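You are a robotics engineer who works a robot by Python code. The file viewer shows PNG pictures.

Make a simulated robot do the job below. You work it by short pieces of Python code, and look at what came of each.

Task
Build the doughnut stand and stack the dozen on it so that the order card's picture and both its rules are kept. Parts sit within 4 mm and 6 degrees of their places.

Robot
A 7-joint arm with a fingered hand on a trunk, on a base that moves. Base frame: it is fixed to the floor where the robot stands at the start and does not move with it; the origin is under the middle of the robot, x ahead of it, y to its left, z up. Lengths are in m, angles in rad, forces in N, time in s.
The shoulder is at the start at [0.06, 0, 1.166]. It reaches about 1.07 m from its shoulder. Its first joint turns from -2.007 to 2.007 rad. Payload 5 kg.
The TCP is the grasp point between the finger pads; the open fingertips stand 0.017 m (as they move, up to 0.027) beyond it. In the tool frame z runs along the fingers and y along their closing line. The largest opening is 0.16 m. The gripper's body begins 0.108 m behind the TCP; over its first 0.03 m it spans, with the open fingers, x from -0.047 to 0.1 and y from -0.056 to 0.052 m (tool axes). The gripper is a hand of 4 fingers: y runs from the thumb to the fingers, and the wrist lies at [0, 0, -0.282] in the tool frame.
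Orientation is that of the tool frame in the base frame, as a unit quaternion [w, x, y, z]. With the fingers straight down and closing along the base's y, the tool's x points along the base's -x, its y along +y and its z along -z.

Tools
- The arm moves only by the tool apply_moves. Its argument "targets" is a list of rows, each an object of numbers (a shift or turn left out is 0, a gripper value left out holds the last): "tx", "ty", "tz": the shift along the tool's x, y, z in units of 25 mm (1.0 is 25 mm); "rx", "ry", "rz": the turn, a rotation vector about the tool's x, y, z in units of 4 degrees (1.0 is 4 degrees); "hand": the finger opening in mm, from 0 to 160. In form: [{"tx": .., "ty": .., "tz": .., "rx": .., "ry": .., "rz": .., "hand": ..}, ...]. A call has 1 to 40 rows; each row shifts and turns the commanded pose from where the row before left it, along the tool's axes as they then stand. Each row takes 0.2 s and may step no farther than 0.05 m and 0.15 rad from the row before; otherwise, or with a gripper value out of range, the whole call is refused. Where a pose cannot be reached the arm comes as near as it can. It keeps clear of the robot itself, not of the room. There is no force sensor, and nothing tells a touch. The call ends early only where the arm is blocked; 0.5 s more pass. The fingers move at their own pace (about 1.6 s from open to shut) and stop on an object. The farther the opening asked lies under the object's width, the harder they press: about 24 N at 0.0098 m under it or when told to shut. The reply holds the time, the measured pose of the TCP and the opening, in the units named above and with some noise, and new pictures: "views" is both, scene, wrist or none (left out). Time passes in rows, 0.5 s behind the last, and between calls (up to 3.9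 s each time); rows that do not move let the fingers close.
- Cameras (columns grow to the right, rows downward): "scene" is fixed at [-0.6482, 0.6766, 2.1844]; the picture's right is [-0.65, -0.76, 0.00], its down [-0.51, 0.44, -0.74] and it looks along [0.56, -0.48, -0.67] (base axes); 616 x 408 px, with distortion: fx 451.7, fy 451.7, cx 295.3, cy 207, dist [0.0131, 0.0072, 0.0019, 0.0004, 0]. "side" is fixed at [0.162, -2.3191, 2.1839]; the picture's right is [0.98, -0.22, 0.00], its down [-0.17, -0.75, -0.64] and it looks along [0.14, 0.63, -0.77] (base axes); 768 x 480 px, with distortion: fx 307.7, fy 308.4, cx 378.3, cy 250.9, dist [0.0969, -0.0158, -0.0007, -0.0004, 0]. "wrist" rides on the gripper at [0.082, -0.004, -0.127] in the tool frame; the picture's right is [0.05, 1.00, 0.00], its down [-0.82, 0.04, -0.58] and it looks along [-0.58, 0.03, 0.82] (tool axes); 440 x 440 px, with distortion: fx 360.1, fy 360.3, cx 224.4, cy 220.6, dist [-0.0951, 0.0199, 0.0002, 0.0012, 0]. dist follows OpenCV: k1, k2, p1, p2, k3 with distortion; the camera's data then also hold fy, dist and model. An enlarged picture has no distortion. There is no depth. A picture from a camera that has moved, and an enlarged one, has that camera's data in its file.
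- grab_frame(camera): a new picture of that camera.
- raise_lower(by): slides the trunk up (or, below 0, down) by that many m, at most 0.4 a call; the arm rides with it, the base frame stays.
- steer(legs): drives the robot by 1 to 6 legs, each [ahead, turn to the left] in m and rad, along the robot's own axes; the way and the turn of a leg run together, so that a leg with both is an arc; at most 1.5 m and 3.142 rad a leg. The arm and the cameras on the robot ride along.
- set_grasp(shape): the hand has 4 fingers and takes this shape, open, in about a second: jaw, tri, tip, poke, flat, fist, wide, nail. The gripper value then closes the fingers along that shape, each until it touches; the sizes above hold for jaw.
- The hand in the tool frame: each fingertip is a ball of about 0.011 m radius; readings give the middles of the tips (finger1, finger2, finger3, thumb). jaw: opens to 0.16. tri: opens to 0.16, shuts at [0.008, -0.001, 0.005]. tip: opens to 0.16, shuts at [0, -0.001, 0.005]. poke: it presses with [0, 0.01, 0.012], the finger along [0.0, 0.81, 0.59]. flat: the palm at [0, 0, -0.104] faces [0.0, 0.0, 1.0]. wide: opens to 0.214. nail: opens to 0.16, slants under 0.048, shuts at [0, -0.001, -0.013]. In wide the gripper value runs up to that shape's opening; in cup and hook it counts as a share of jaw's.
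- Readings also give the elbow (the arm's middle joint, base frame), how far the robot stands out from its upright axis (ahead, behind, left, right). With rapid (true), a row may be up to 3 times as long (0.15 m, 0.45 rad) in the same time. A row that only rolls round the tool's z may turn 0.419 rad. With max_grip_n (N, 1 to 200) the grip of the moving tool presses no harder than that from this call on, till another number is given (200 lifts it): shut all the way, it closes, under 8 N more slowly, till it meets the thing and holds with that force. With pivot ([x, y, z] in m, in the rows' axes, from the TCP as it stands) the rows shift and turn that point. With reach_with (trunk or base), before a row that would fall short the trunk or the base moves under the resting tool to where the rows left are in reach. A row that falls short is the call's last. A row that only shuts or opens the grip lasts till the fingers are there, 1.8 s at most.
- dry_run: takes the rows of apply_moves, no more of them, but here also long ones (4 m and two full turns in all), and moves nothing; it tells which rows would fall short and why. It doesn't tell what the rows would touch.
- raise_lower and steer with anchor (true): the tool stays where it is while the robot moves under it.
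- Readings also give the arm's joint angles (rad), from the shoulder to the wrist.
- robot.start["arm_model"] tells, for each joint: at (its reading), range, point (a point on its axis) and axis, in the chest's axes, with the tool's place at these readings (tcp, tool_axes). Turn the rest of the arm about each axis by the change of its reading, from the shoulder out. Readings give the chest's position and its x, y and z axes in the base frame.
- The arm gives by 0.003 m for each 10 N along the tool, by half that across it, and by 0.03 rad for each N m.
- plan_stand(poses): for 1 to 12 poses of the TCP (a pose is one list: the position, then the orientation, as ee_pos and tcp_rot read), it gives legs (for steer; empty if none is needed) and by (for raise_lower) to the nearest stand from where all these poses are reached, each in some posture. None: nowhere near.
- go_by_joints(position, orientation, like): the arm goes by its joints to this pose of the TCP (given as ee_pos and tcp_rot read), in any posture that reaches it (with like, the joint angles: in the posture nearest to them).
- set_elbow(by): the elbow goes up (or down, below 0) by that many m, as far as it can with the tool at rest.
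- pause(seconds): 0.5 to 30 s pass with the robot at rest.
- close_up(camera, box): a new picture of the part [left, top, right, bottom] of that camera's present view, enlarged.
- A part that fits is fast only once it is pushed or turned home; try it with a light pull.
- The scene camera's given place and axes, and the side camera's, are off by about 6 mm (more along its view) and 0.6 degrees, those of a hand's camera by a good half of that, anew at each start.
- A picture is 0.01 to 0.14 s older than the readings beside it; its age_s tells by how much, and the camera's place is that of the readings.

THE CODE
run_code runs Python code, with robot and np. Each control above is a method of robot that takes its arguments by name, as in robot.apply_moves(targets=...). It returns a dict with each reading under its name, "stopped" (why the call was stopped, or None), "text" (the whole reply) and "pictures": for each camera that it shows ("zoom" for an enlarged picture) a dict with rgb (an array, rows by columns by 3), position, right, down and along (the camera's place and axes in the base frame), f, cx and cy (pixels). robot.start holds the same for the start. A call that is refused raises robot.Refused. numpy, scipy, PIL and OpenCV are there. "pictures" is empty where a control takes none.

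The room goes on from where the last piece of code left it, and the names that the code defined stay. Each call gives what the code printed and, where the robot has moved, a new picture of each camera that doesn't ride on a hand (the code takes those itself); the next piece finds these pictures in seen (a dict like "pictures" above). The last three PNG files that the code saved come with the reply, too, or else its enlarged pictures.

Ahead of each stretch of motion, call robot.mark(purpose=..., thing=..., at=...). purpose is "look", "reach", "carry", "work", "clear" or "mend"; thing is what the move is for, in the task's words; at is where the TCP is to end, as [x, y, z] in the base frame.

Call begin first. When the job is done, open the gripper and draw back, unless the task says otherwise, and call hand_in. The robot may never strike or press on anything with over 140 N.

Request:
begin()

```text
The code runs in /workdir/runs/start0.
time_s: 0.0
ee_pos: [0.467, -0.1559, 1.184]
tcp_rot: [0.001, 0.0, 1.0, 0.0]
grip_width: 0.1602
shape: jaw
fingertips: [[0.0295, 0.0907, 0.0072], [-0.0001, 0.09, 0.0077], [-0.0299, 0.09, 0.0076], [-0.0004, -0.0917, 0.0044]]
joint angles: [0.272, 0.024, -0.096, 1.862, -0.429, 1.491, -2.372]
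elbow: [0.1043, -0.018, 1.5518]
trunk travel left (down, up): [-0.775, 0.215]
robot x, y, heading: [0.0037, 0.0009, -0.0]
stands out: [0.533, 0.302, 0.345, 0.345]
chest position: [-0.0009, 0.0001, 1.1663]
chest axes: [[1.0, 0.0, 0.0], [0.0, 1.0, 0.0], [0.0, 0.0, 1.0]]
at 0 s; pictures: scene, side
```

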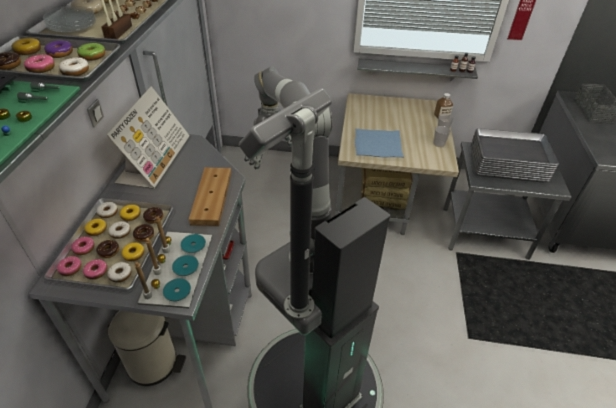

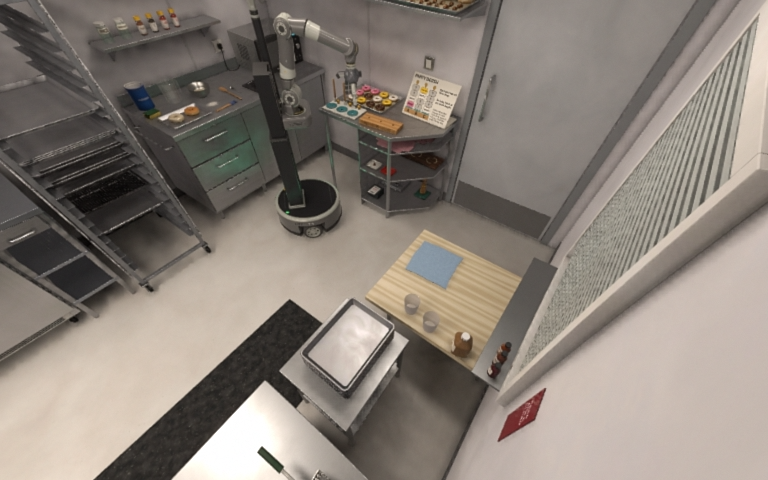

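```python
import numpy as np, cv2
from PIL import Image
print(robot.start.keys())
print(robot.start['arm_model'])
def save(p,name,s=1):
    im=Image.fromarray(p['rgb'])
    if s!=1: im=im.resize((int(im.width*s),int(im.height*s)),Image.LANCZOS)
    im.save(name)
def zoom(cam,box,name):
    r=robot.close_up(camera=cam,box=box); p=r['pictures']['zoom']; save(p,name); 
    print(name,p['rgb'].shape,{k:v for k,v in p.items() if k!='rgb'})
    return p
z1=zoom('scene',[100,80,200,190],'z1.png')
z2=zoom('side',[395,65,470,135],'z2.png')
z3=zoom('scene',[35,160,245,320],'z3.png')
```

```text
dict_keys(['stopped', 'text', 'time_s', 'ee_pos', 'tcp_rot', 'grip_width', 'shape', 'fingertips', 'joint angles', 'elbow', 'trunk travel left (down, up)', 'robot x, y, heading', 'stands out', 'chest position', 'chest axes', 'pictures', 'arm_model'])
{'at': [0.27279, 0.02391, -0.09582, 1.86262, -0.42987, 1.49034, -2.37243], 'range': [[-1.95477, 1.95477], [-0.31416, 2.70526], [-2.56563, 2.56563], [0.03491, 2.56563], [-2.86234, 2.86234], [-2.86234, 2.86234], [-3.00197, 3.00197]], 'point': [[0.06, 0.0, -0.0999], [0.06, 0.0, 0.0001], [0.0626, -0.0008, 0.1161], [0.1058, -0.0168, 0.3859], [0.2288, -0.0643, 0.3844], [0.4657, -0.156, 0.3014], [0.4657, -0.156, 0.2314]], 'axis': [[0.0, 0.0, -1.0], [0.2695, 0.963, 0.0], [0.023, -0.0065, 0.9997], [0.3603, 0.9329, -0.0023], [0.8865, -0.3431, -0.3105], [0.6222, 0.6023, -0.5001], [0.0, 0.0001, -1.0]], 'slides': [False, False, False, False, False, False, False], 'tcp': [0.4657, -0.156, 0.0197], 'tool_axes': [[-1.0, 0.0, 0.0], [0.0, 1.0, 0.0001], [0.0, 0.0001, -1.0]]}
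z1.png (411, 616, 3) {'position': array([-0.6482,  0.6766,  2.1844]), 'right': array([-0.652 , -0.7582,  0.    ]), 'down': array([-0.5112,  0.4396, -0.7386]), 'along': array([ 0.56  , -0.4815, -0.6742]), 'f': 1685.9, 'cx': 849.6, 'cy': 474.3, 'age_s': 0.11}
z2.png (480, 768, 3) {'position': array([ 0.162 , -2.3191,  2.1839]), 'right': array([ 0.9765, -0.2155,  0.    ]), 'down': array([-0.1655, -0.7499, -0.6405]), 'along': array([ 0.138 ,  0.6254, -0.768 ]), 'f': 2224.2, 'cx': 0.5, 'cy': 1298.2, 'age_s': 0.096}
z3.png (411, 616, 3) {'position': array([-0.6482,  0.6766,  2.1844]), 'right': array([-0.652 , -0.7582,  0.    ]), 'down': array([-0.5112,  0.4396, -0.7386]), 'along': array([ 0.56  , -0.4815, -0.6742]), 'f': 1161.0, 'cx': 705.7, 'cy': 120.9, 'age_s': 0.11}
at 0 s; pictures: z1.png, z2.png, z3.png
```

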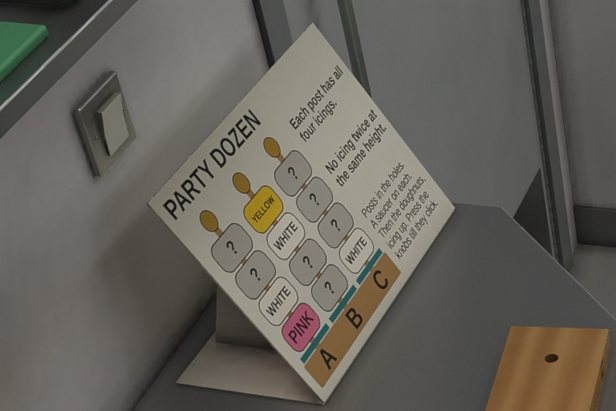

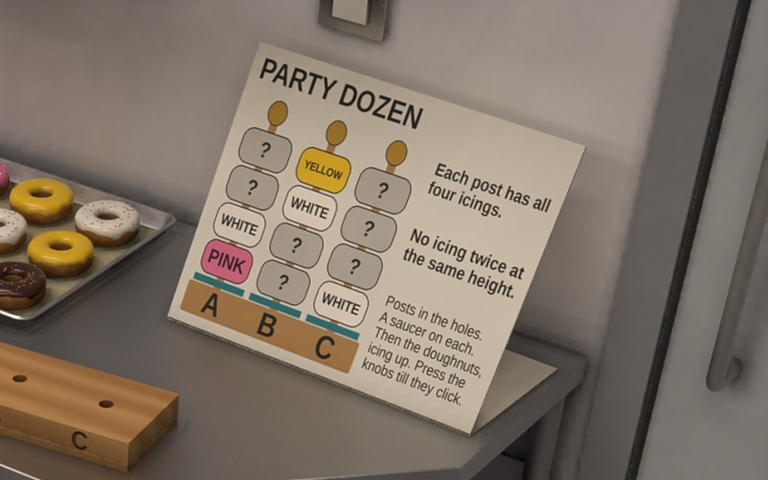

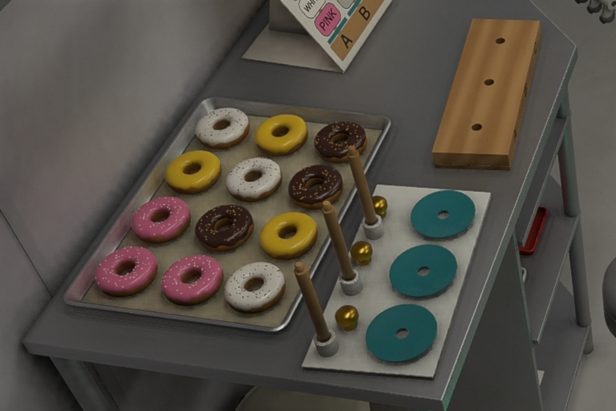

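```python
z4=zoom('scene',[125,222,215,312],'z4.png')
z5=zoom('side',[318,75,408,140],'z5.png')
z6=zoom('scene',[170,155,250,235],'z6.png')
```

```text
z4.png (411, 616, 3) {'position': array([-0.6482,  0.6766,  2.1844]), 'right': array([-0.652 , -0.7582,  0.    ]), 'down': array([-0.5112,  0.4396, -0.7386]), 'along': array([ 0.56  , -0.4815, -0.6742]), 'f': 2063.8, 'cx': 879.6, 'cy': -68.1, 'age_s': 0.11}
z5.png (480, 768, 3) {'position': array([ 0.162 , -2.3191,  2.1839]), 'right': array([ 0.9765, -0.2155,  0.    ]), 'down': array([-0.1655, -0.7499, -0.6405]), 'along': array([ 0.138 ,  0.6254, -0.768 ]), 'f': 2399.1, 'cx': 500.8, 'cy': 1329.2, 'age_s': 0.096}
z6.png (411, 616, 3) {'position': array([-0.6482,  0.6766,  2.1844]), 'right': array([-0.652 , -0.7582,  0.    ]), 'down': array([-0.5112,  0.4396, -0.7386]), 'along': array([ 0.56  , -0.4815, -0.6742]), 'f': 2315.9, 'cx': 745.1, 'cy': 267.0, 'age_s': 0.11}
at 0 s; pictures: z4.png, z5.png, z6.png
```

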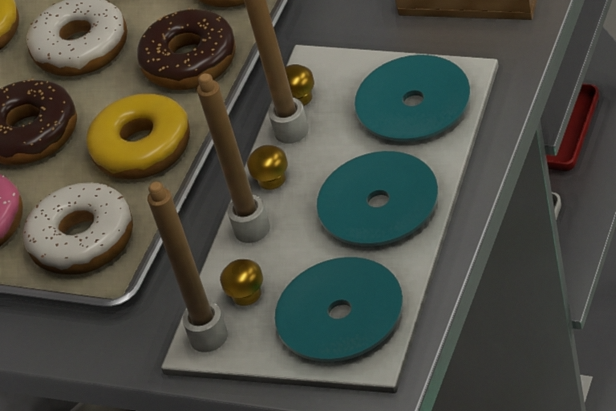

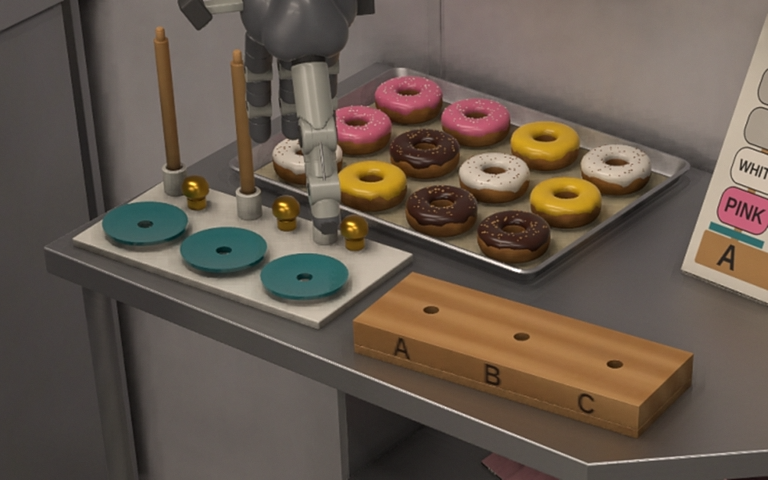

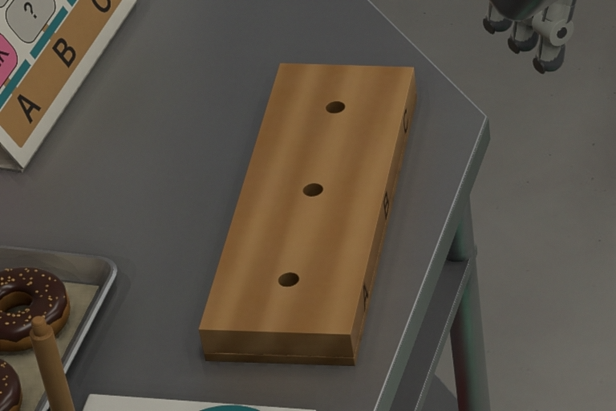

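```python
def ray(p,u,v):
    d=p['along']+p['right']*(u-p['cx'])/p['f']+p['down']*(v-p['cy'])/p['f']
    return p['position'],d/np.linalg.norm(d)
def proj(p,X):
    d=np.array(X)-p['position']; z=d@p['along']
    return np.stack([p['cx']+p['f']*(d@p['right'])/z,p['cy']+p['f']*(d@p['down'])/z],-1)
def tri(rays):
    A=np.zeros((3,3));b=np.zeros(3)
    for o,d in rays:
        M=np.eye(3)-np.outer(d,d);A+=M;b+=M@o
    X=np.linalg.solve(A,b)
    return X,[round(float(np.linalg.norm(np.cross(X-o,d))),4) for o,d in rays]
def onz(p,u,v,z):
    o,d=ray(p,u,v); return o+d*(z-o[2])/d[2]
np.set_printoptions(precision=4,suppress=True,linewidth=160)
for n,a,b in [('A',(289,279.5),(431,310)),('B',(313,189.5),(521.5,336.5)),('C',(335.5,107),(614.5,364)),('c1',(200,330),(414,273)),('c2',(351,334),(354,319)),('c3',(414,67),(640,405)),('c4',(279,63),(692,354))]:
    print(n,tri([ray(z6,*a),ray(z5,*b)]))
for n,a,b in [('s1',(339,309),(145,224)),('s2',(378,199),(223.5,250)),('s3',(413,98),(306,277)),('p1top',(156,187),(160,29)),('p2top',(205,78),(237,52)),('k1',(241,279),(195,188)),('k2',(267,163),(286,209)),('k3',(297,81),(354,227)),('m',(163,369),(163,182)),('m',(397,386),(73,239)),('m',(498,59),(320,322))]:
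    print(n,tri([ray(z4,*a),ray(z5,*b)]))
w=robot.grab_frame(camera='wrist'); print(w['text']); p=w['pictures']['wrist']; print({k:v for k,v in p.items() if k!='rgb'}); save(p,'w.png',2)
z7=zoom('side',[318,65,368,125],'z7.png')
z8=zoom('scene',[225,110,305,180],'z8.png')
```

```text
A (array([0.6139, 0.0698, 0.9368]), [0.0005, 0.0005])
B (array([ 0.6943, -0.0048,  0.9371]), [0.0004, 0.0004])
C (array([ 0.7745, -0.0796,  0.9372]), [0.0003, 0.0003])
c1 (array([0.6116, 0.153 , 0.9358]), [0.0012, 0.0012])
c2 (array([0.5308, 0.0671, 0.9369]), [0.0016, 0.0016])
c3 (array([ 0.7788, -0.1638,  0.937 ]), [0.0013, 0.0013])
c4 (array([ 0.858 , -0.0759,  0.9373]), [0.0007, 0.0007])
s1 (array([0.3475, 0.3601, 0.9203]), [0.0, 0.0])
s2 (array([0.4239, 0.2818, 0.9198]), [0.0004, 0.0004])
s3 (array([0.5021, 0.2028, 0.9192]), [0.0009, 0.0009])
p1top (array([0.3927, 0.4456, 1.0878]), [0.0012, 0.0012])
p2top (array([0.4659, 0.3708, 1.0874]), [0.001, 0.001])
k1 (array([0.4109, 0.4056, 0.9333]), [0.0002, 0.0002])
k2 (array([0.5029, 0.3341, 0.9332]), [0.0001, 0.0001])
k3 (array([0.5679, 0.2717, 0.9347]), [0.001, 0.001])
m (array([0.3856, 0.4842, 0.911 ]), [0.0046, 0.0046])
m (array([0.2657, 0.3609, 0.9111]), [0.0007, 0.0007])
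m (array([0.5026, 0.1202, 0.9102]), [0.0012, 0.0012])
taken
{'position': array([ 0.3838, -0.1616,  1.3127]), 'right': array([-0.0511,  0.9987,  0.0006]), 'down': array([0.8159, 0.0414, 0.5768]), 'along': array([ 0.576 ,  0.03  , -0.8169]), 'f': 360.1, 'cx': 224.4, 'cy': 220.6, 'fy': 360.3, 'dist': array([-0.0951,  0.0199,  0.0002,  0.0012,  0.    ]), 'model': 'radial', 'age_s': 0.081}
z7.png (480, 768, 3) {'position': array([ 0.162 , -2.3191,  2.1839]), 'right': array([ 0.9765, -0.2155,  0.    ]), 'down': array([-0.1655, -0.7499, -0.6405]), 'along': array([ 0.138 ,  0.6254, -0.768 ]), 'f': 2614.7, 'cx': 677.5, 'cy': 1526.9, 'age_s': 0.096}
z8.png (411, 616, 3) {'position': array([-0.6482,  0.6766,  2.1844]), 'right': array([-0.652 , -0.7582,  0.    ]), 'down': array([-0.5112,  0.4396, -0.7386]), 'along': array([ 0.56  , -0.4815, -0.6742]), 'f': 2647.5, 'cx': 485.6, 'cy': 568.8, 'age_s': 0.11}
at 0 s; pictures: w.png, z7.png, z8.png
```

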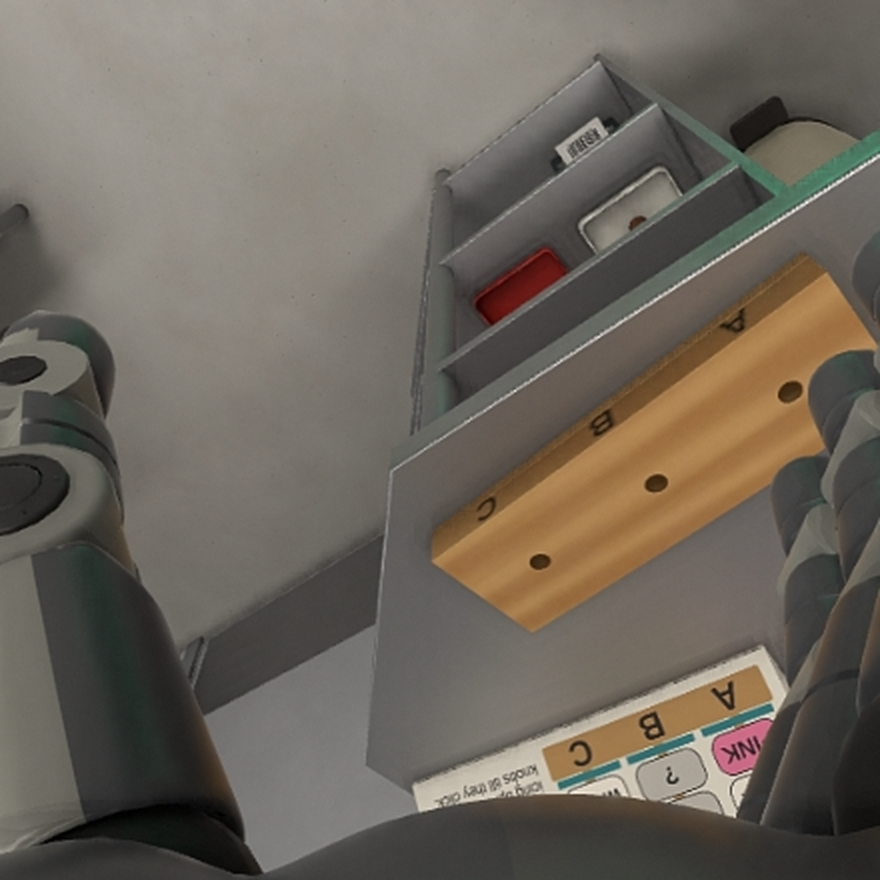

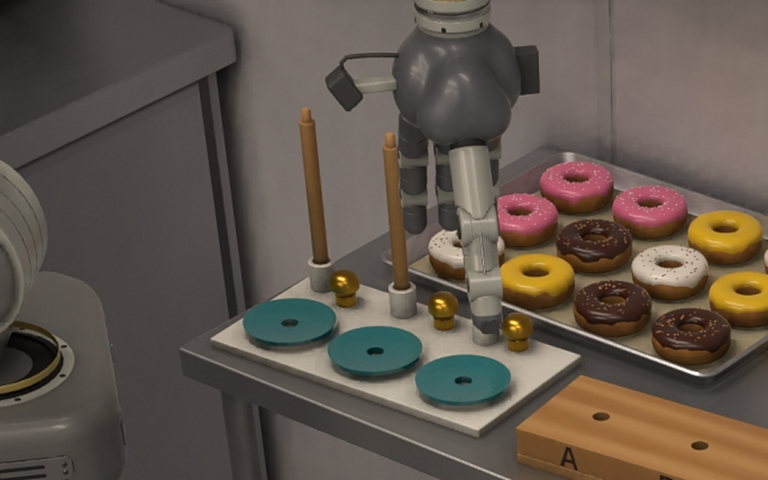

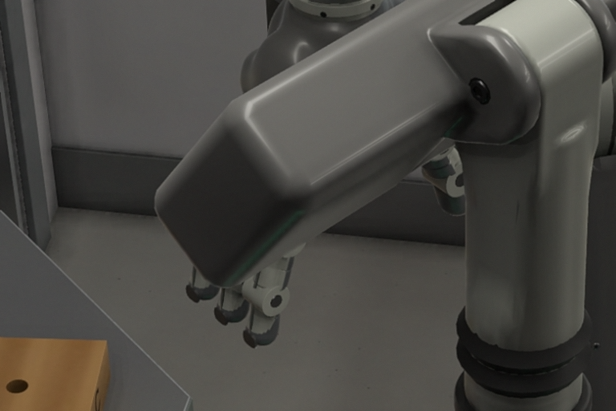

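```python
for i in range(4):
    w=robot.grab_frame(camera='wrist'); p=w['pictures']['wrist']; print(list(w.keys()),p['position'],p['along'],p['right'])
r=robot.dry_run(targets=[{'tx':0}]); print(r)
w0=zoom('wrist',[210,115,440,345],'w0.png')
w1=zoom('wrist',[290,200,365,275],'w1.png')
w2=zoom('wrist',[0,140,150,290],'w2.png')
```

```text
['stopped', 'text', 'taken', 'pictures'] [ 0.3838 -0.1616  1.3127] [ 0.576   0.03   -0.8169] [-0.0511  0.9987  0.0006]
['stopped', 'text', 'taken', 'pictures'] [ 0.3838 -0.1616  1.3127] [ 0.576   0.03   -0.8169] [-0.0511  0.9987  0.0006]
['stopped', 'text', 'taken', 'pictures'] [ 0.3838 -0.1616  1.3127] [ 0.576   0.03   -0.8169] [-0.0511  0.9987  0.0006]
['stopped', 'text', 'taken', 'pictures'] [ 0.3838 -0.1616  1.3127] [ 0.576   0.03   -0.8169] [-0.0511  0.9987  0.0006]
{'stopped': None, 'text': 'every row is in reach\nfingertips at the last pose, as now bent (base frame): [[0.436, -0.066, 1.179], [0.466, -0.066, 1.179], [0.496, -0.066, 1.179], [0.466, -0.248, 1.182]]', 'every row is in reach': '', 'fingertips at the last pose, as now bent (base frame)': [[0.436, -0.066, 1.179], [0.466, -0.066, 1.179], [0.496, -0.066, 1.179], [0.466, -0.248, 1.182]], 'pictures': {}}
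w0.png (440, 440, 3) {'position': array([ 0.3838, -0.1616,  1.3127]), 'right': array([-0.0511,  0.9987,  0.0006]), 'down': array([0.8159, 0.0414, 0.5768]), 'along': array([ 0.576 ,  0.03  , -0.8169]), 'f': 660.9, 'cx': 26.9, 'cy': 201.7, 'age_s': 0.081}
w1.png (440, 440, 3) {'position': array([ 0.3838, -0.1616,  1.3127]), 'right': array([-0.0511,  0.9987,  0.0006]), 'down': array([0.8159, 0.0414, 0.5768]), 'along': array([ 0.576 ,  0.03  , -0.8169]), 'f': 2058.4, 'cx': -376.1, 'cy': 121.9, 'age_s': 0.081}
w2.png (440, 440, 3) {'position': array([ 0.3838, -0.1616,  1.3127]), 'right': array([-0.0511,  0.9987,  0.0006]), 'down': array([0.8159, 0.0414, 0.5768]), 'along': array([ 0.576 ,  0.03  , -0.8169]), 'f': 991.2, 'cx': 645.7, 'cy': 236.3, 'age_s': 0.081}
at 0 s; pictures: scene, side, w0.png, w1.png, w2.png
```

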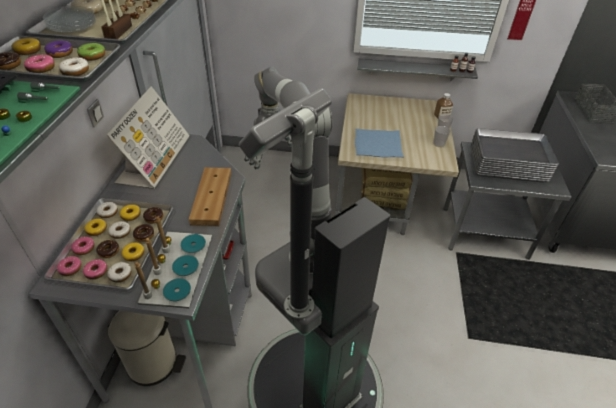

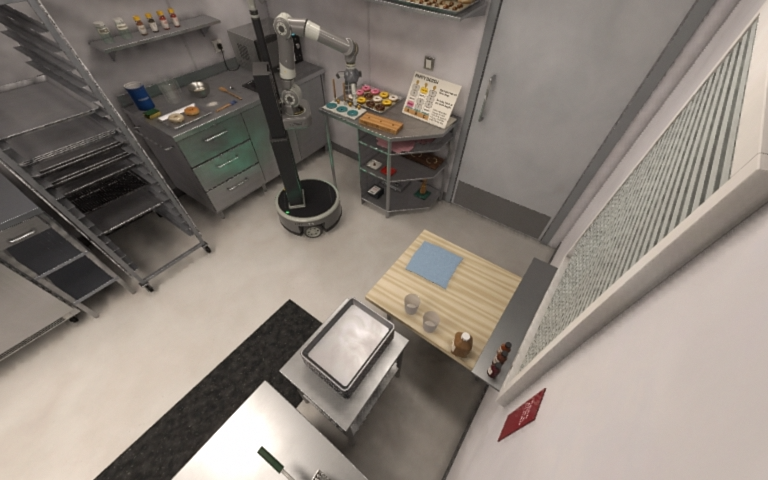

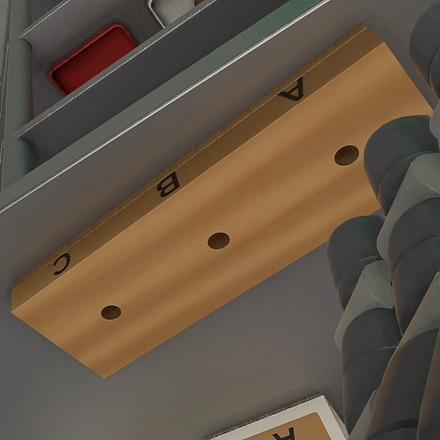

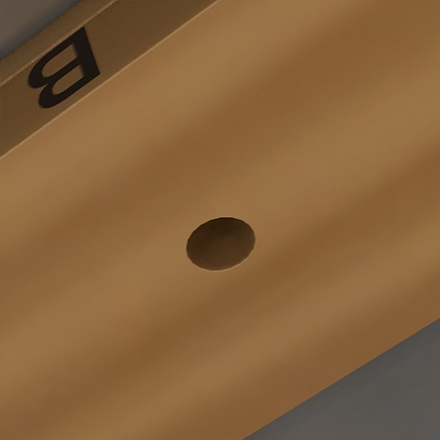

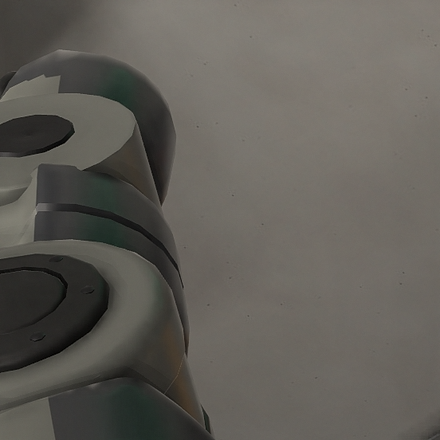

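```python
for n,a in [('A',(346,155.5)),('B',(218,241)),('C',(111,313))]:
    print(n,onz(w0,*a,0.937))
print(onz(w1,186,249,0.937),onz(w1,255,238,0.937),onz(w1,226,217,0.937),onz(w1,216,270,0.937))
z9=zoom('scene',[128,255,178,305],'z9.png'); save(z9,'z9.png',2)
z10=zoom('side',[322,85,362,120],'z10.png')
z11=zoom('scene',[45,190,170,295],'z11.png'); save(z11,'z11.png',2)
```

```text
A [0.6005 0.0617 0.937 ]
B [ 0.6766 -0.0074  0.937 ]
C [ 0.7528 -0.076   0.937 ]
[ 0.6784 -0.0148  0.937 ] [0.6743 0.0006 0.937 ] [ 0.6685 -0.0075  0.937 ] [ 0.6843 -0.0064  0.937 ]
z9.png (411, 616, 3) {'position': array([-0.6482,  0.6766,  2.1844]), 'right': array([-0.652 , -0.7582,  0.    ]), 'down': array([-0.5112,  0.4396, -0.7386]), 'along': array([ 0.56  , -0.4815, -0.6742]), 'f': 3716.4, 'cx': 1476.3, 'cy': -392.9, 'age_s': 0.11}
z10.png (480, 768, 3) {'position': array([ 0.162 , -2.3191,  2.1839]), 'right': array([ 0.9765, -0.2155,  0.    ]), 'down': array([-0.1655, -0.7499, -0.6405]), 'along': array([ 0.138 ,  0.6254, -0.768 ]), 'f': 4453.8, 'cx': 898.4, 'cy': 2333.3, 'age_s': 0.096}
z11.png (411, 616, 3) {'position': array([-0.6482,  0.6766,  2.1844]), 'right': array([-0.652 , -0.7582,  0.    ]), 'down': array([-0.5112,  0.4396, -0.7386]), 'along': array([ 0.56  , -0.4815, -0.6742]), 'f': 1767.9, 'cx': 1040.5, 'cy': 67.3, 'age_s': 0.11}
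at 0 s; pictures: z9.png, z10.png, z11.png
```

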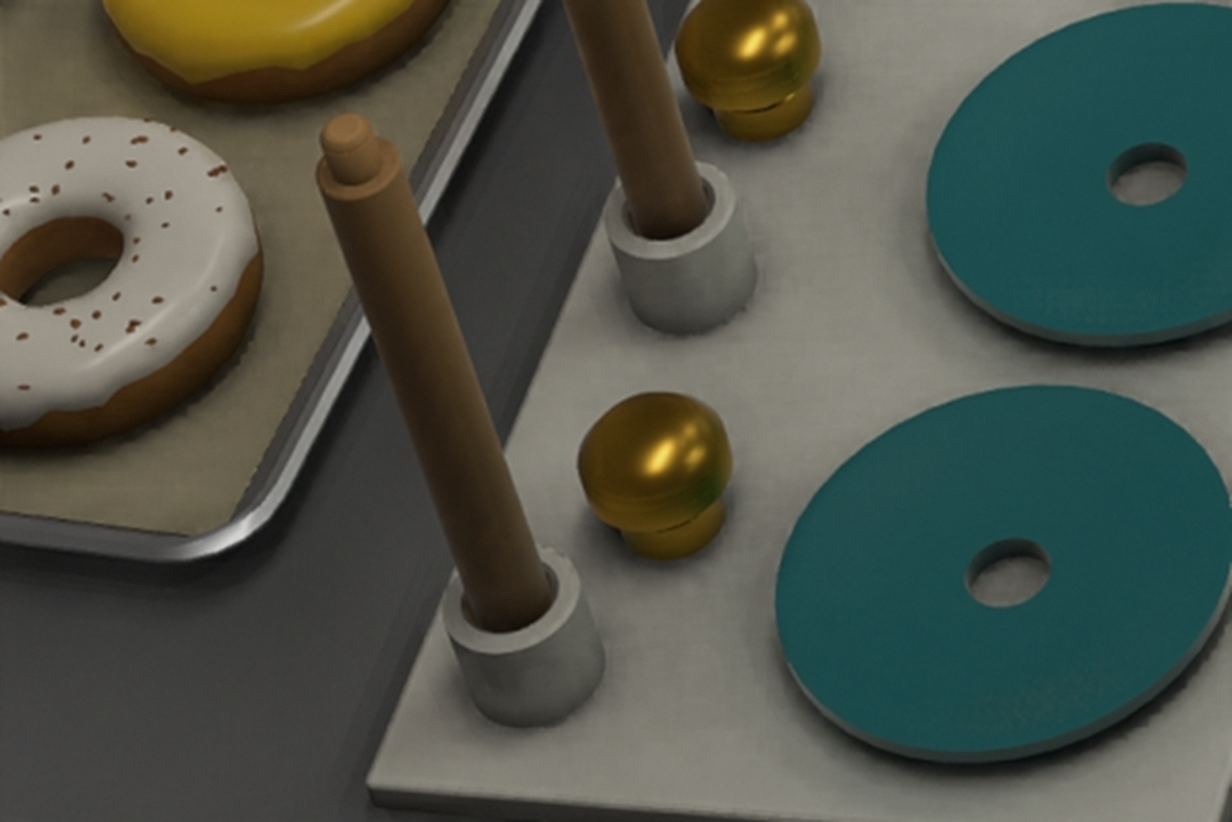

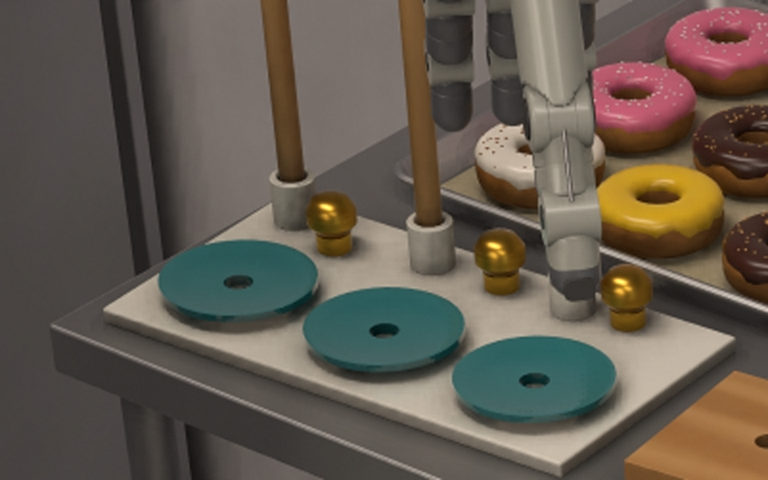

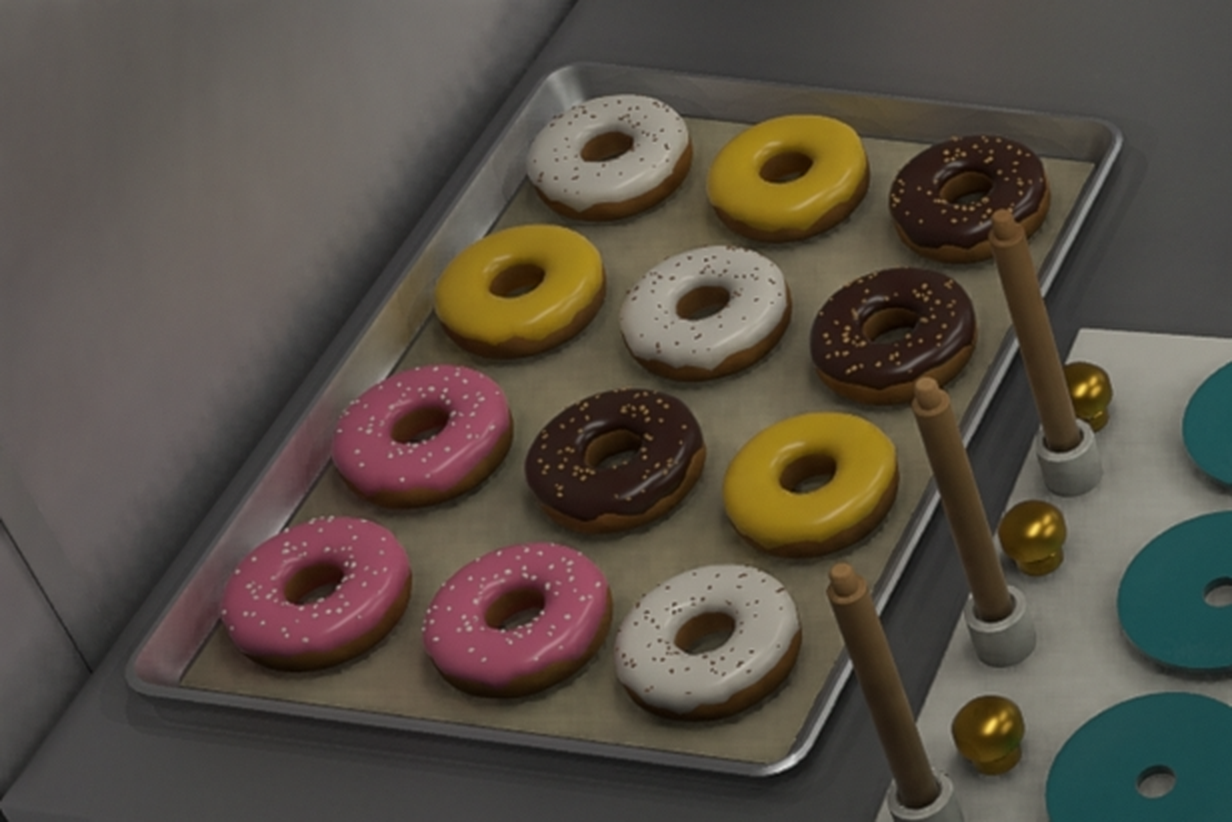

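```python
tips=np.array([[0.436, -0.066, 1.179], [0.466, -0.066, 1.179], [0.496, -0.066, 1.179], [0.466, -0.248, 1.182]])
def draw(p,pts,name,s=2,rad=None):
    im=cv2.resize(p['rgb'],None,fx=s,fy=s,interpolation=cv2.INTER_CUBIC).copy()
    for X in pts:
        u,v=(proj(p,X)+0.5)*s-0.5
        cv2.drawMarker(im,(int(round(u)),int(round(v))),(255,0,0),cv2.MARKER_CROSS,9,1)
        if rad: cv2.circle(im,(int(round(u)),int(round(v))),int(s*rad*p['f']/((X-p['position'])@p['along'])),(0,255,0),1)
    Image.fromarray(im).save(name)
draw(z7,tips,'a.png',2,0.011); draw(z8,tips,'b.png',2,0.011)
print(proj(z7,tips),proj(z8,tips))
D={}
sc={'w1':(607,146),'y1':(787,166),'c1':(968,186),'y2':(517,279),'w2':(704,301),'c2':(892,323),'p1':(421,423),'c3':(613,448),'y3':(809,471),'p2':(314,582),'p3':(516,607),'w3':(706,631)}
sd={'w1':(616,161),'y1':(565,194),'c1':(514,229),'y2':(545,137),'w2':(494,170),'c2':(441,203),'p1':(476,114),'c3':(425,145),'y3':(372,178),'p2':(408,92),'p3':(357,122)}
for k in sd:
    print(k,tri([ray(z11,sc[k][0]/2-.25,sc[k][1]/2-.25),ray(z5,*sd[k])]))
```

```text
[[420.6077 240.791 ]
 [455.5461 237.346 ]
 [490.3546 233.9139]
 [491.9904 333.271 ]] [[253.7253 346.2053]
 [224.8649 323.9904]
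 [196.583  302.2208]
 [447.0221 211.2505]]
w1 (array([0.8909, 0.3728, 0.931 ]), [0.0004, 0.0004])
y1 (array([0.8155, 0.308 , 0.9303]), [0.0002, 0.0002])
c1 (array([0.7422, 0.2431, 0.9285]), [0.0002, 0.0002])
y2 (array([0.825 , 0.4487, 0.9314]), [0.0004, 0.0004])
w2 (array([0.7504, 0.3837, 0.9298]), [0.0002, 0.0002])
c2 (array([0.6755, 0.3193, 0.9291]), [0.0002, 0.0002])
p1 (array([0.7591, 0.5238, 0.9318]), [0.0005, 0.0005])
c3 (array([0.685 , 0.4601, 0.9304]), [0.0009, 0.0009])
y3 (array([0.6109, 0.3952, 0.9291]), [0.0006, 0.0006])
p2 (array([0.6927, 0.6   , 0.9316]), [0.0003, 0.0003])
p3 (array([0.6189, 0.5353, 0.9307]), [0.0007, 0.0007])
at 0 s; pictures: a.png, b.png
```

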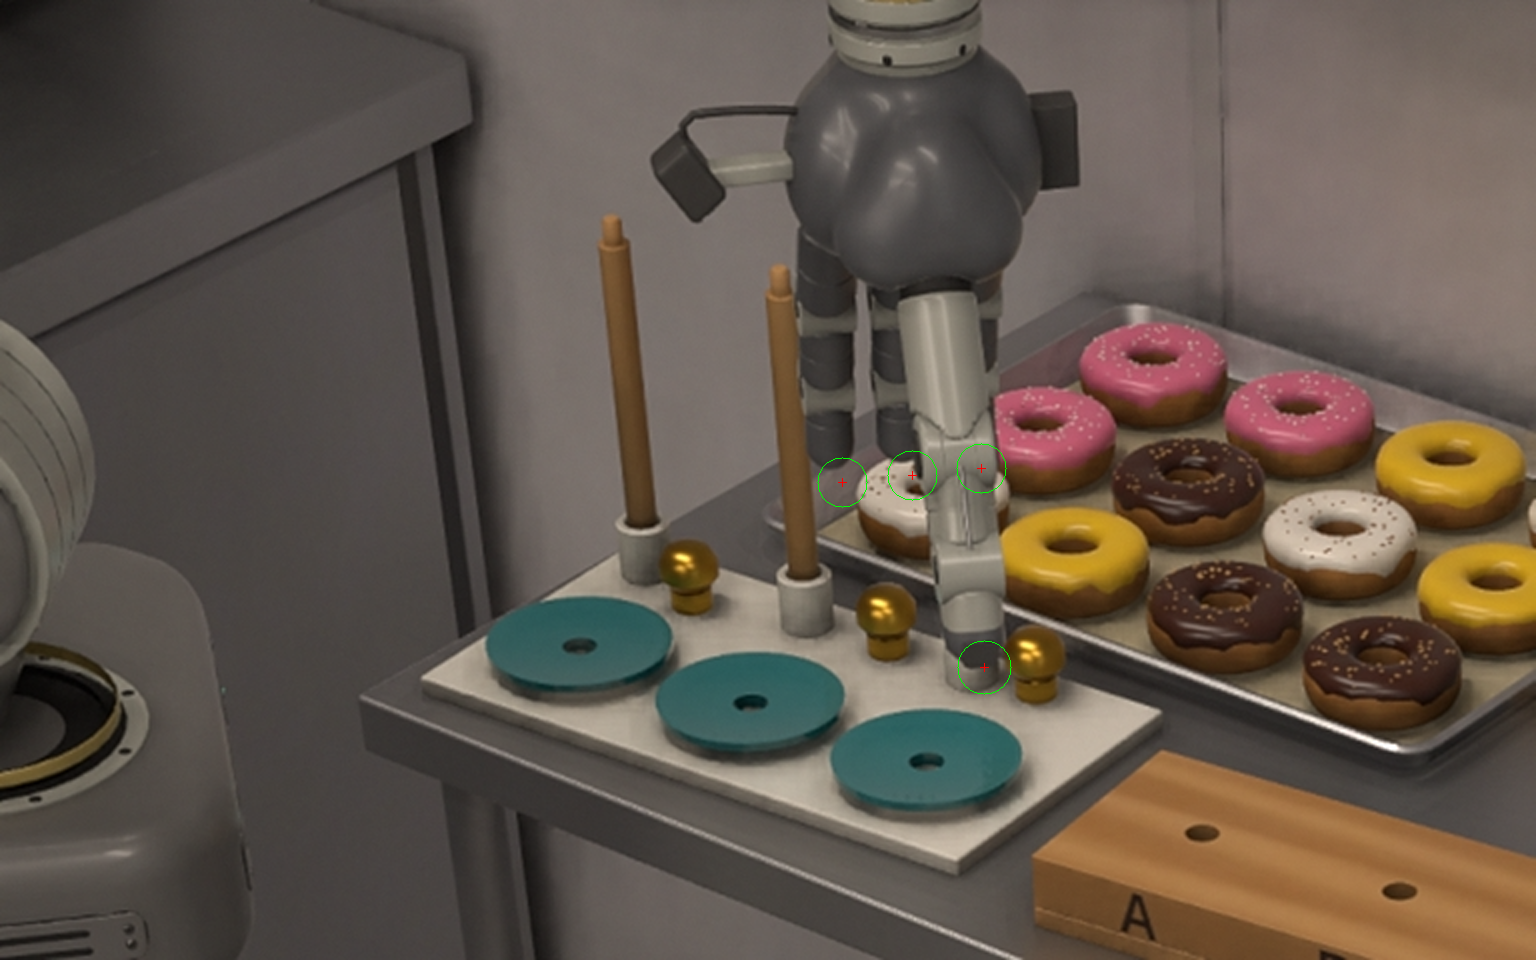

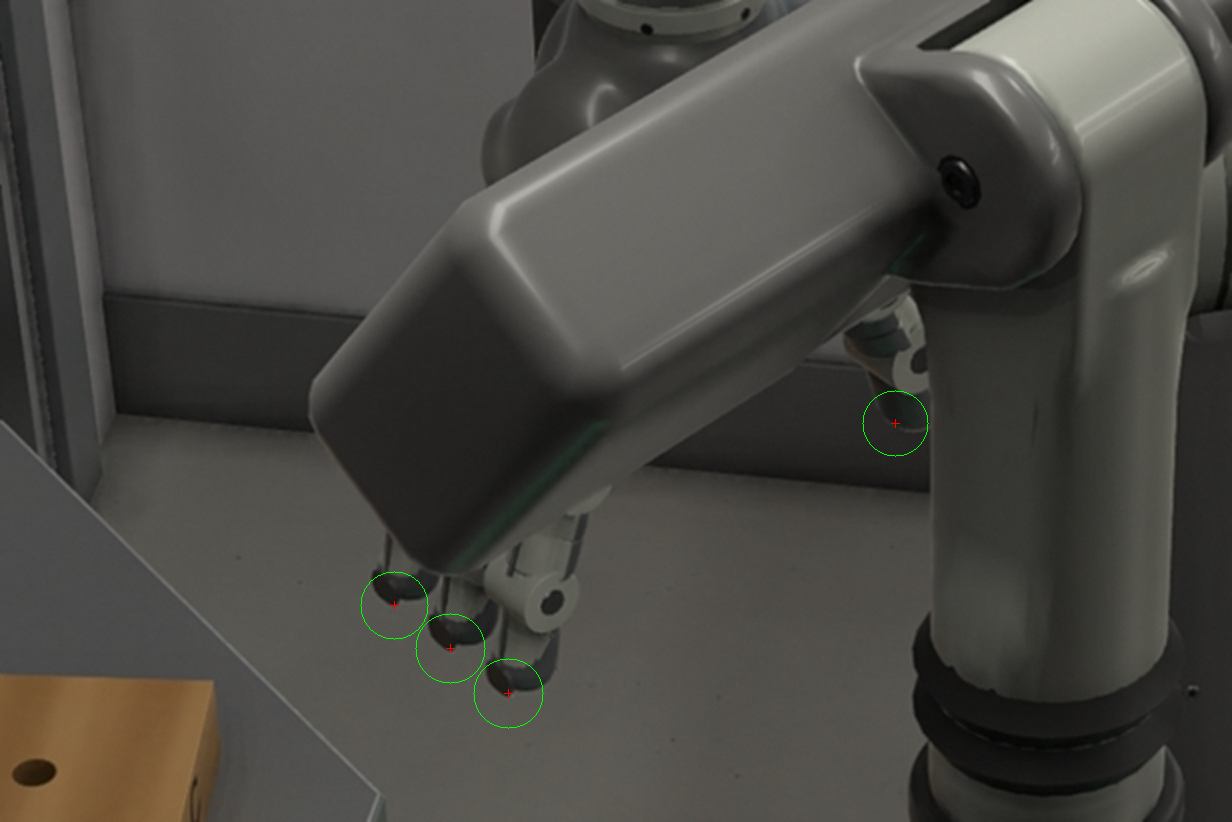

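```python
from scipy.spatial.transform import Rotation as Rot
from scipy.optimize import least_squares
def q2R(q): return Rot.from_quat([q[1],q[2],q[3],q[0]]).as_matrix()
def R2q(R):
    x,y,z,w=Rot.from_matrix(R).as_quat(); return [w,x,y,z]
def camR(p):
    M=np.stack([p['right'],p['down'],p['along']],1); U,_,V=np.linalg.svd(M); return U@V
CAL={'scene':np.zeros(6),'side':np.zeros(6),'wrist':np.zeros(6)}
def cname(p):
    if np.linalg.norm(p['position']-[-0.6482,0.6766,2.1844])<1e-3: return 'scene'
    if np.linalg.norm(p['position']-[0.162,-2.3191,2.1839])<1e-3: return 'side'
    return 'wrist'
def fix(p,cal=None,dn=None):
    c=(cal or CAL)[cname(p)]; R=camR(p)
    pos=p['position']+R@c[:3]; R2=R@Rot.from_rotvec(c[3:]).as_matrix()
    if dn is not None:
        pos=pos+dn[:3]; R2=Rot.from_rotvec(dn[3:]).as_matrix()@R2
    q=dict(p); q.update(position=pos,right=R2[:,0],down=R2[:,1],along=R2[:,2]); return q
OBS=[] # (name,pic,u,v,sigma px)
def ob(n,p,uv,s=1.0): OBS.append((n,p,np.array(uv,float),s))
for n,a,b in [('A',(289,279.5),(431,310)),('B',(313,189.5),(521.5,336.5)),('C',(335.5,107),(614.5,364)),('bc1',(200,330),(414,273)),('bc2',(351,334),(354,319)),('bc3',(414,67),(640,405)),('bc4',(279,63),(692,354))]:
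    s=0.7 if len(n)==1 else 2; ob(n,z6,a,s); ob(n,z5,b,s)
for n,a,b in [('s1',(339,309),(145,224)),('s2',(378,199),(223.5,250)),('s3',(413,98),(306,277)),('P1',(156,187),(160,29)),('P2',(205,78),(237,52)),('k1',(241,279),(195,188)),('k2',(267,163),(286,209)),('k3',(297,81),(354,227)),('m2',(397,386),(73,239)),('m3',(498,59),(320,322))]:
    ob(n,z4,a,1.5); ob(n,z5,b,1.5)
for k in sd: ob(k,z11,(sc[k][0]/2-.25,sc[k][1]/2-.25),1.5); ob(k,z5,sd[k],1.5)
for n,a in [('A',(346,155.5)),('B',(218,241)),('C',(111,313)),('bc2',(385,42)),('bc3',(12,311)),('bc4',(105,378))]: ob(n,w0,a,0.7 if len(n)==1 else 1.5)
KNOWN={'f1':tips[0],'f2':tips[1],'f3':tips[2],'th':tips[3]}
ob('f1',z7,(414,221.5),3);ob('th',z7,(486,320.5),3);ob('f1',z8,(262,330),3);ob('f2',z8,(232,307),3);ob('th',z8,(453,198),3)
PTS={}
LEVEL=[['A','B','C','bc1','bc2','bc3','bc4'],['s1','s2','s3'],['P1','P2'],['k1','k2','k3'],list(sd),['m2','m3']]
def BA(verbose=True):
    names=sorted({o[0] for o in OBS if o[0] not in KNOWN})
    shots=[]
    for o in OBS:
        if cname(o[1])=='wrist':
            key=tuple(o[1]['position'])
            if key not in shots: shots.append(key)
    for n in names:
        if n not in PTS: PTS[n]=tri([ray(fix(o[1]),*o[2]) for o in OBS if o[0]==n])[0]
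    x0=np.concatenate([CAL['scene'],CAL['side'],CAL['wrist']]+[PTS[n] for n in names]+[np.zeros(6*len(shots))])
    def unpack(x):
        cal={'scene':x[:6],'side':x[6:12],'wrist':x[12:18]}
        P=dict(KNOWN); P.update({n:x[18+3*i:21+3*i] for i,n in enumerate(names)})
        dn=x[18+3*len(names):].reshape(-1,6); return cal,P,dn
    def res(x):
        cal,P,dn=unpack(x); r=[]; cache={}
        for n,p,uv,s in OBS:
            if id(p) not in cache:
                cache[id(p)]=fix(p,cal,dn[shots.index(tuple(p['position']))] if cname(p)=='wrist' else None)
            r+=list((proj(cache[id(p)],P[n])-uv)/s)
        for k,f in [('scene',1),('side',1),('wrist',0.55)]:
            r+=list(cal[k]/(f*np.array([.004,.004,.008,.007,.007,.007])))
        r+=list((dn/np.array([.0008]*3+[.002]*3)).ravel())
        for g in LEVEL:
            z=np.array([P[n][2] for n in g]); r+=list((z-z.mean())/(0.0003 if 'A' in g else 0.001))
        return np.array(r)
    so=least_squares(res,x0,x_scale=0.001,loss='soft_l1',f_scale=2)
    cal,P,dn=unpack(so.x); CAL.update(cal); PTS.update({n:P[n] for n in names})
    if verbose:
        print('cost',so.cost,{k:v for k,v in cal.items()}); 
        for n in names: print(n,P[n],'t,n',np.round([P[n]@T_,P[n]@N_],4))
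        r=res(so.x)[:2*len(OBS)].reshape(-1,2)
        print([(o[0],cname(o[1]),np.round(e,1)) for o,e in zip(OBS,r) if np.abs(e).max()>1.8])
        print(dn)
    return dn,shots
T_=np.array([.731,-.682,0]);N_=np.array([.682,.731,0])
BA()
z12=zoom('scene',[0,0,260,200],'z12.png'); save(z12,'z12.png',2)
z13=zoom('side',[260,0,520,240],'z13.png'); save(z13,'z13.png',2)
z14=zoom('scene',[20,200,400,408],'z14.png'); save(z14,'z14.png',2)
```

```text
cost 10.77743329880133 {'scene': array([ 0.0002, -0.0011,  0.0014, -0.0061, -0.0024, -0.0072]), 'side': array([ 0.0008, -0.0005, -0.0013, -0.0058,  0.0012, -0.0001]), 'wrist': array([-0.0015,  0.0029, -0.004 , -0.0034, -0.0029,  0.0035])}
A [0.6186 0.0738 0.9179] t,n [0.4019 0.4759]
B [ 0.6996 -0.0003  0.918 ] t,n [0.5116 0.4769]
C [ 0.7805 -0.0744  0.918 ] t,n [0.6213 0.4779]
P1 [0.3966 0.4501 1.0689] t,n [-0.0171  0.5995]
P2 [0.4702 0.3753 1.0689] t,n [0.0878 0.5951]
bc1 [0.6154 0.1575 0.9179] t,n [0.3424 0.5349]
bc2 [0.5345 0.0709 0.918 ] t,n [0.3424 0.4163]
bc3 [ 0.7836 -0.1581  0.918 ] t,n [0.6806 0.4188]
bc4 [ 0.8642 -0.0699  0.918 ] t,n [0.6794 0.5383]
c1 [0.7476 0.249  0.9085] t,n [0.3767 0.6918]
c2 [0.6807 0.3252 0.9086] t,n [0.2758 0.702 ]
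c3 [0.6904 0.4671 0.9087] t,n [0.1861 0.8123]
k1 [0.4146 0.4102 0.9136] t,n [0.0233 0.5826]
k2 [0.5071 0.3388 0.9136] t,n [0.1396 0.5935]
k3 [0.5726 0.2766 0.9141] t,n [0.2299 0.5927]
m2 [0.2684 0.364  0.8914] t,n [-0.052   0.4492]
m3 [0.5065 0.1237 0.8913] t,n [0.2859 0.4358]
p1 [0.7654 0.5319 0.9089] t,n [0.1968 0.9108]
p2 [0.6986 0.6084 0.9088] t,n [0.0958 0.9212]
p3 [0.624  0.5425 0.9088] t,n [0.0862 0.8221]
s1 [0.3511 0.3639 0.9004] t,n [0.0084 0.5055]
s2 [0.4277 0.2856 0.9003] t,n [0.1178 0.5004]
s3 [0.5059 0.2068 0.9001] t,n [0.2288 0.4962]
w1 [0.8977 0.3807 0.9088] t,n [0.3966 0.8905]
w2 [0.7561 0.3906 0.9086] t,n [0.2863 0.8012]
y1 [0.8218 0.3149 0.9088] t,n [0.3859 0.7907]
y2 [0.8316 0.4567 0.9089] t,n [0.2965 0.901 ]
y3 [0.6156 0.4011 0.9086] t,n [0.1764 0.713 ]
[]
[[ 0.0002 -0.0002  0.0003 -0.0001 -0.0009 -0.0012]]
z12.png (411, 616, 3) {'position': array([-0.6482,  0.6766,  2.1844]), 'right': array([-0.652 , -0.7582,  0.    ]), 'down': array([-0.5112,  0.4396, -0.7386]), 'along': array([ 0.56  , -0.4815, -0.6742]), 'f': 927.9, 'cx': 645.7, 'cy': 425.0, 'age_s': 0.11}
z13.png (480, 768, 3) {'position': array([ 0.162 , -2.3191,  2.1839]), 'right': array([ 0.9765, -0.2155,  0.    ]), 'down': array([-0.1655, -0.7499, -0.6405]), 'along': array([ 0.138 ,  0.6254, -0.768 ]), 'f': 650.7, 'cx': 360.1, 'cy': 502.4, 'age_s': 0.096}
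z14.png (411, 616, 3) {'position': array([-0.6482,  0.6766,  2.1844]), 'right': array([-0.652 , -0.7582,  0.    ]), 'down': array([-0.5112,  0.4396, -0.7386]), 'along': array([ 0.56  , -0.4815, -0.6742]), 'f': 734.9, 'cx': 445.7, 'cy': 62.3, 'age_s': 0.11}
at 0 s; pictures: z12.png, z13.png, z14.png
```

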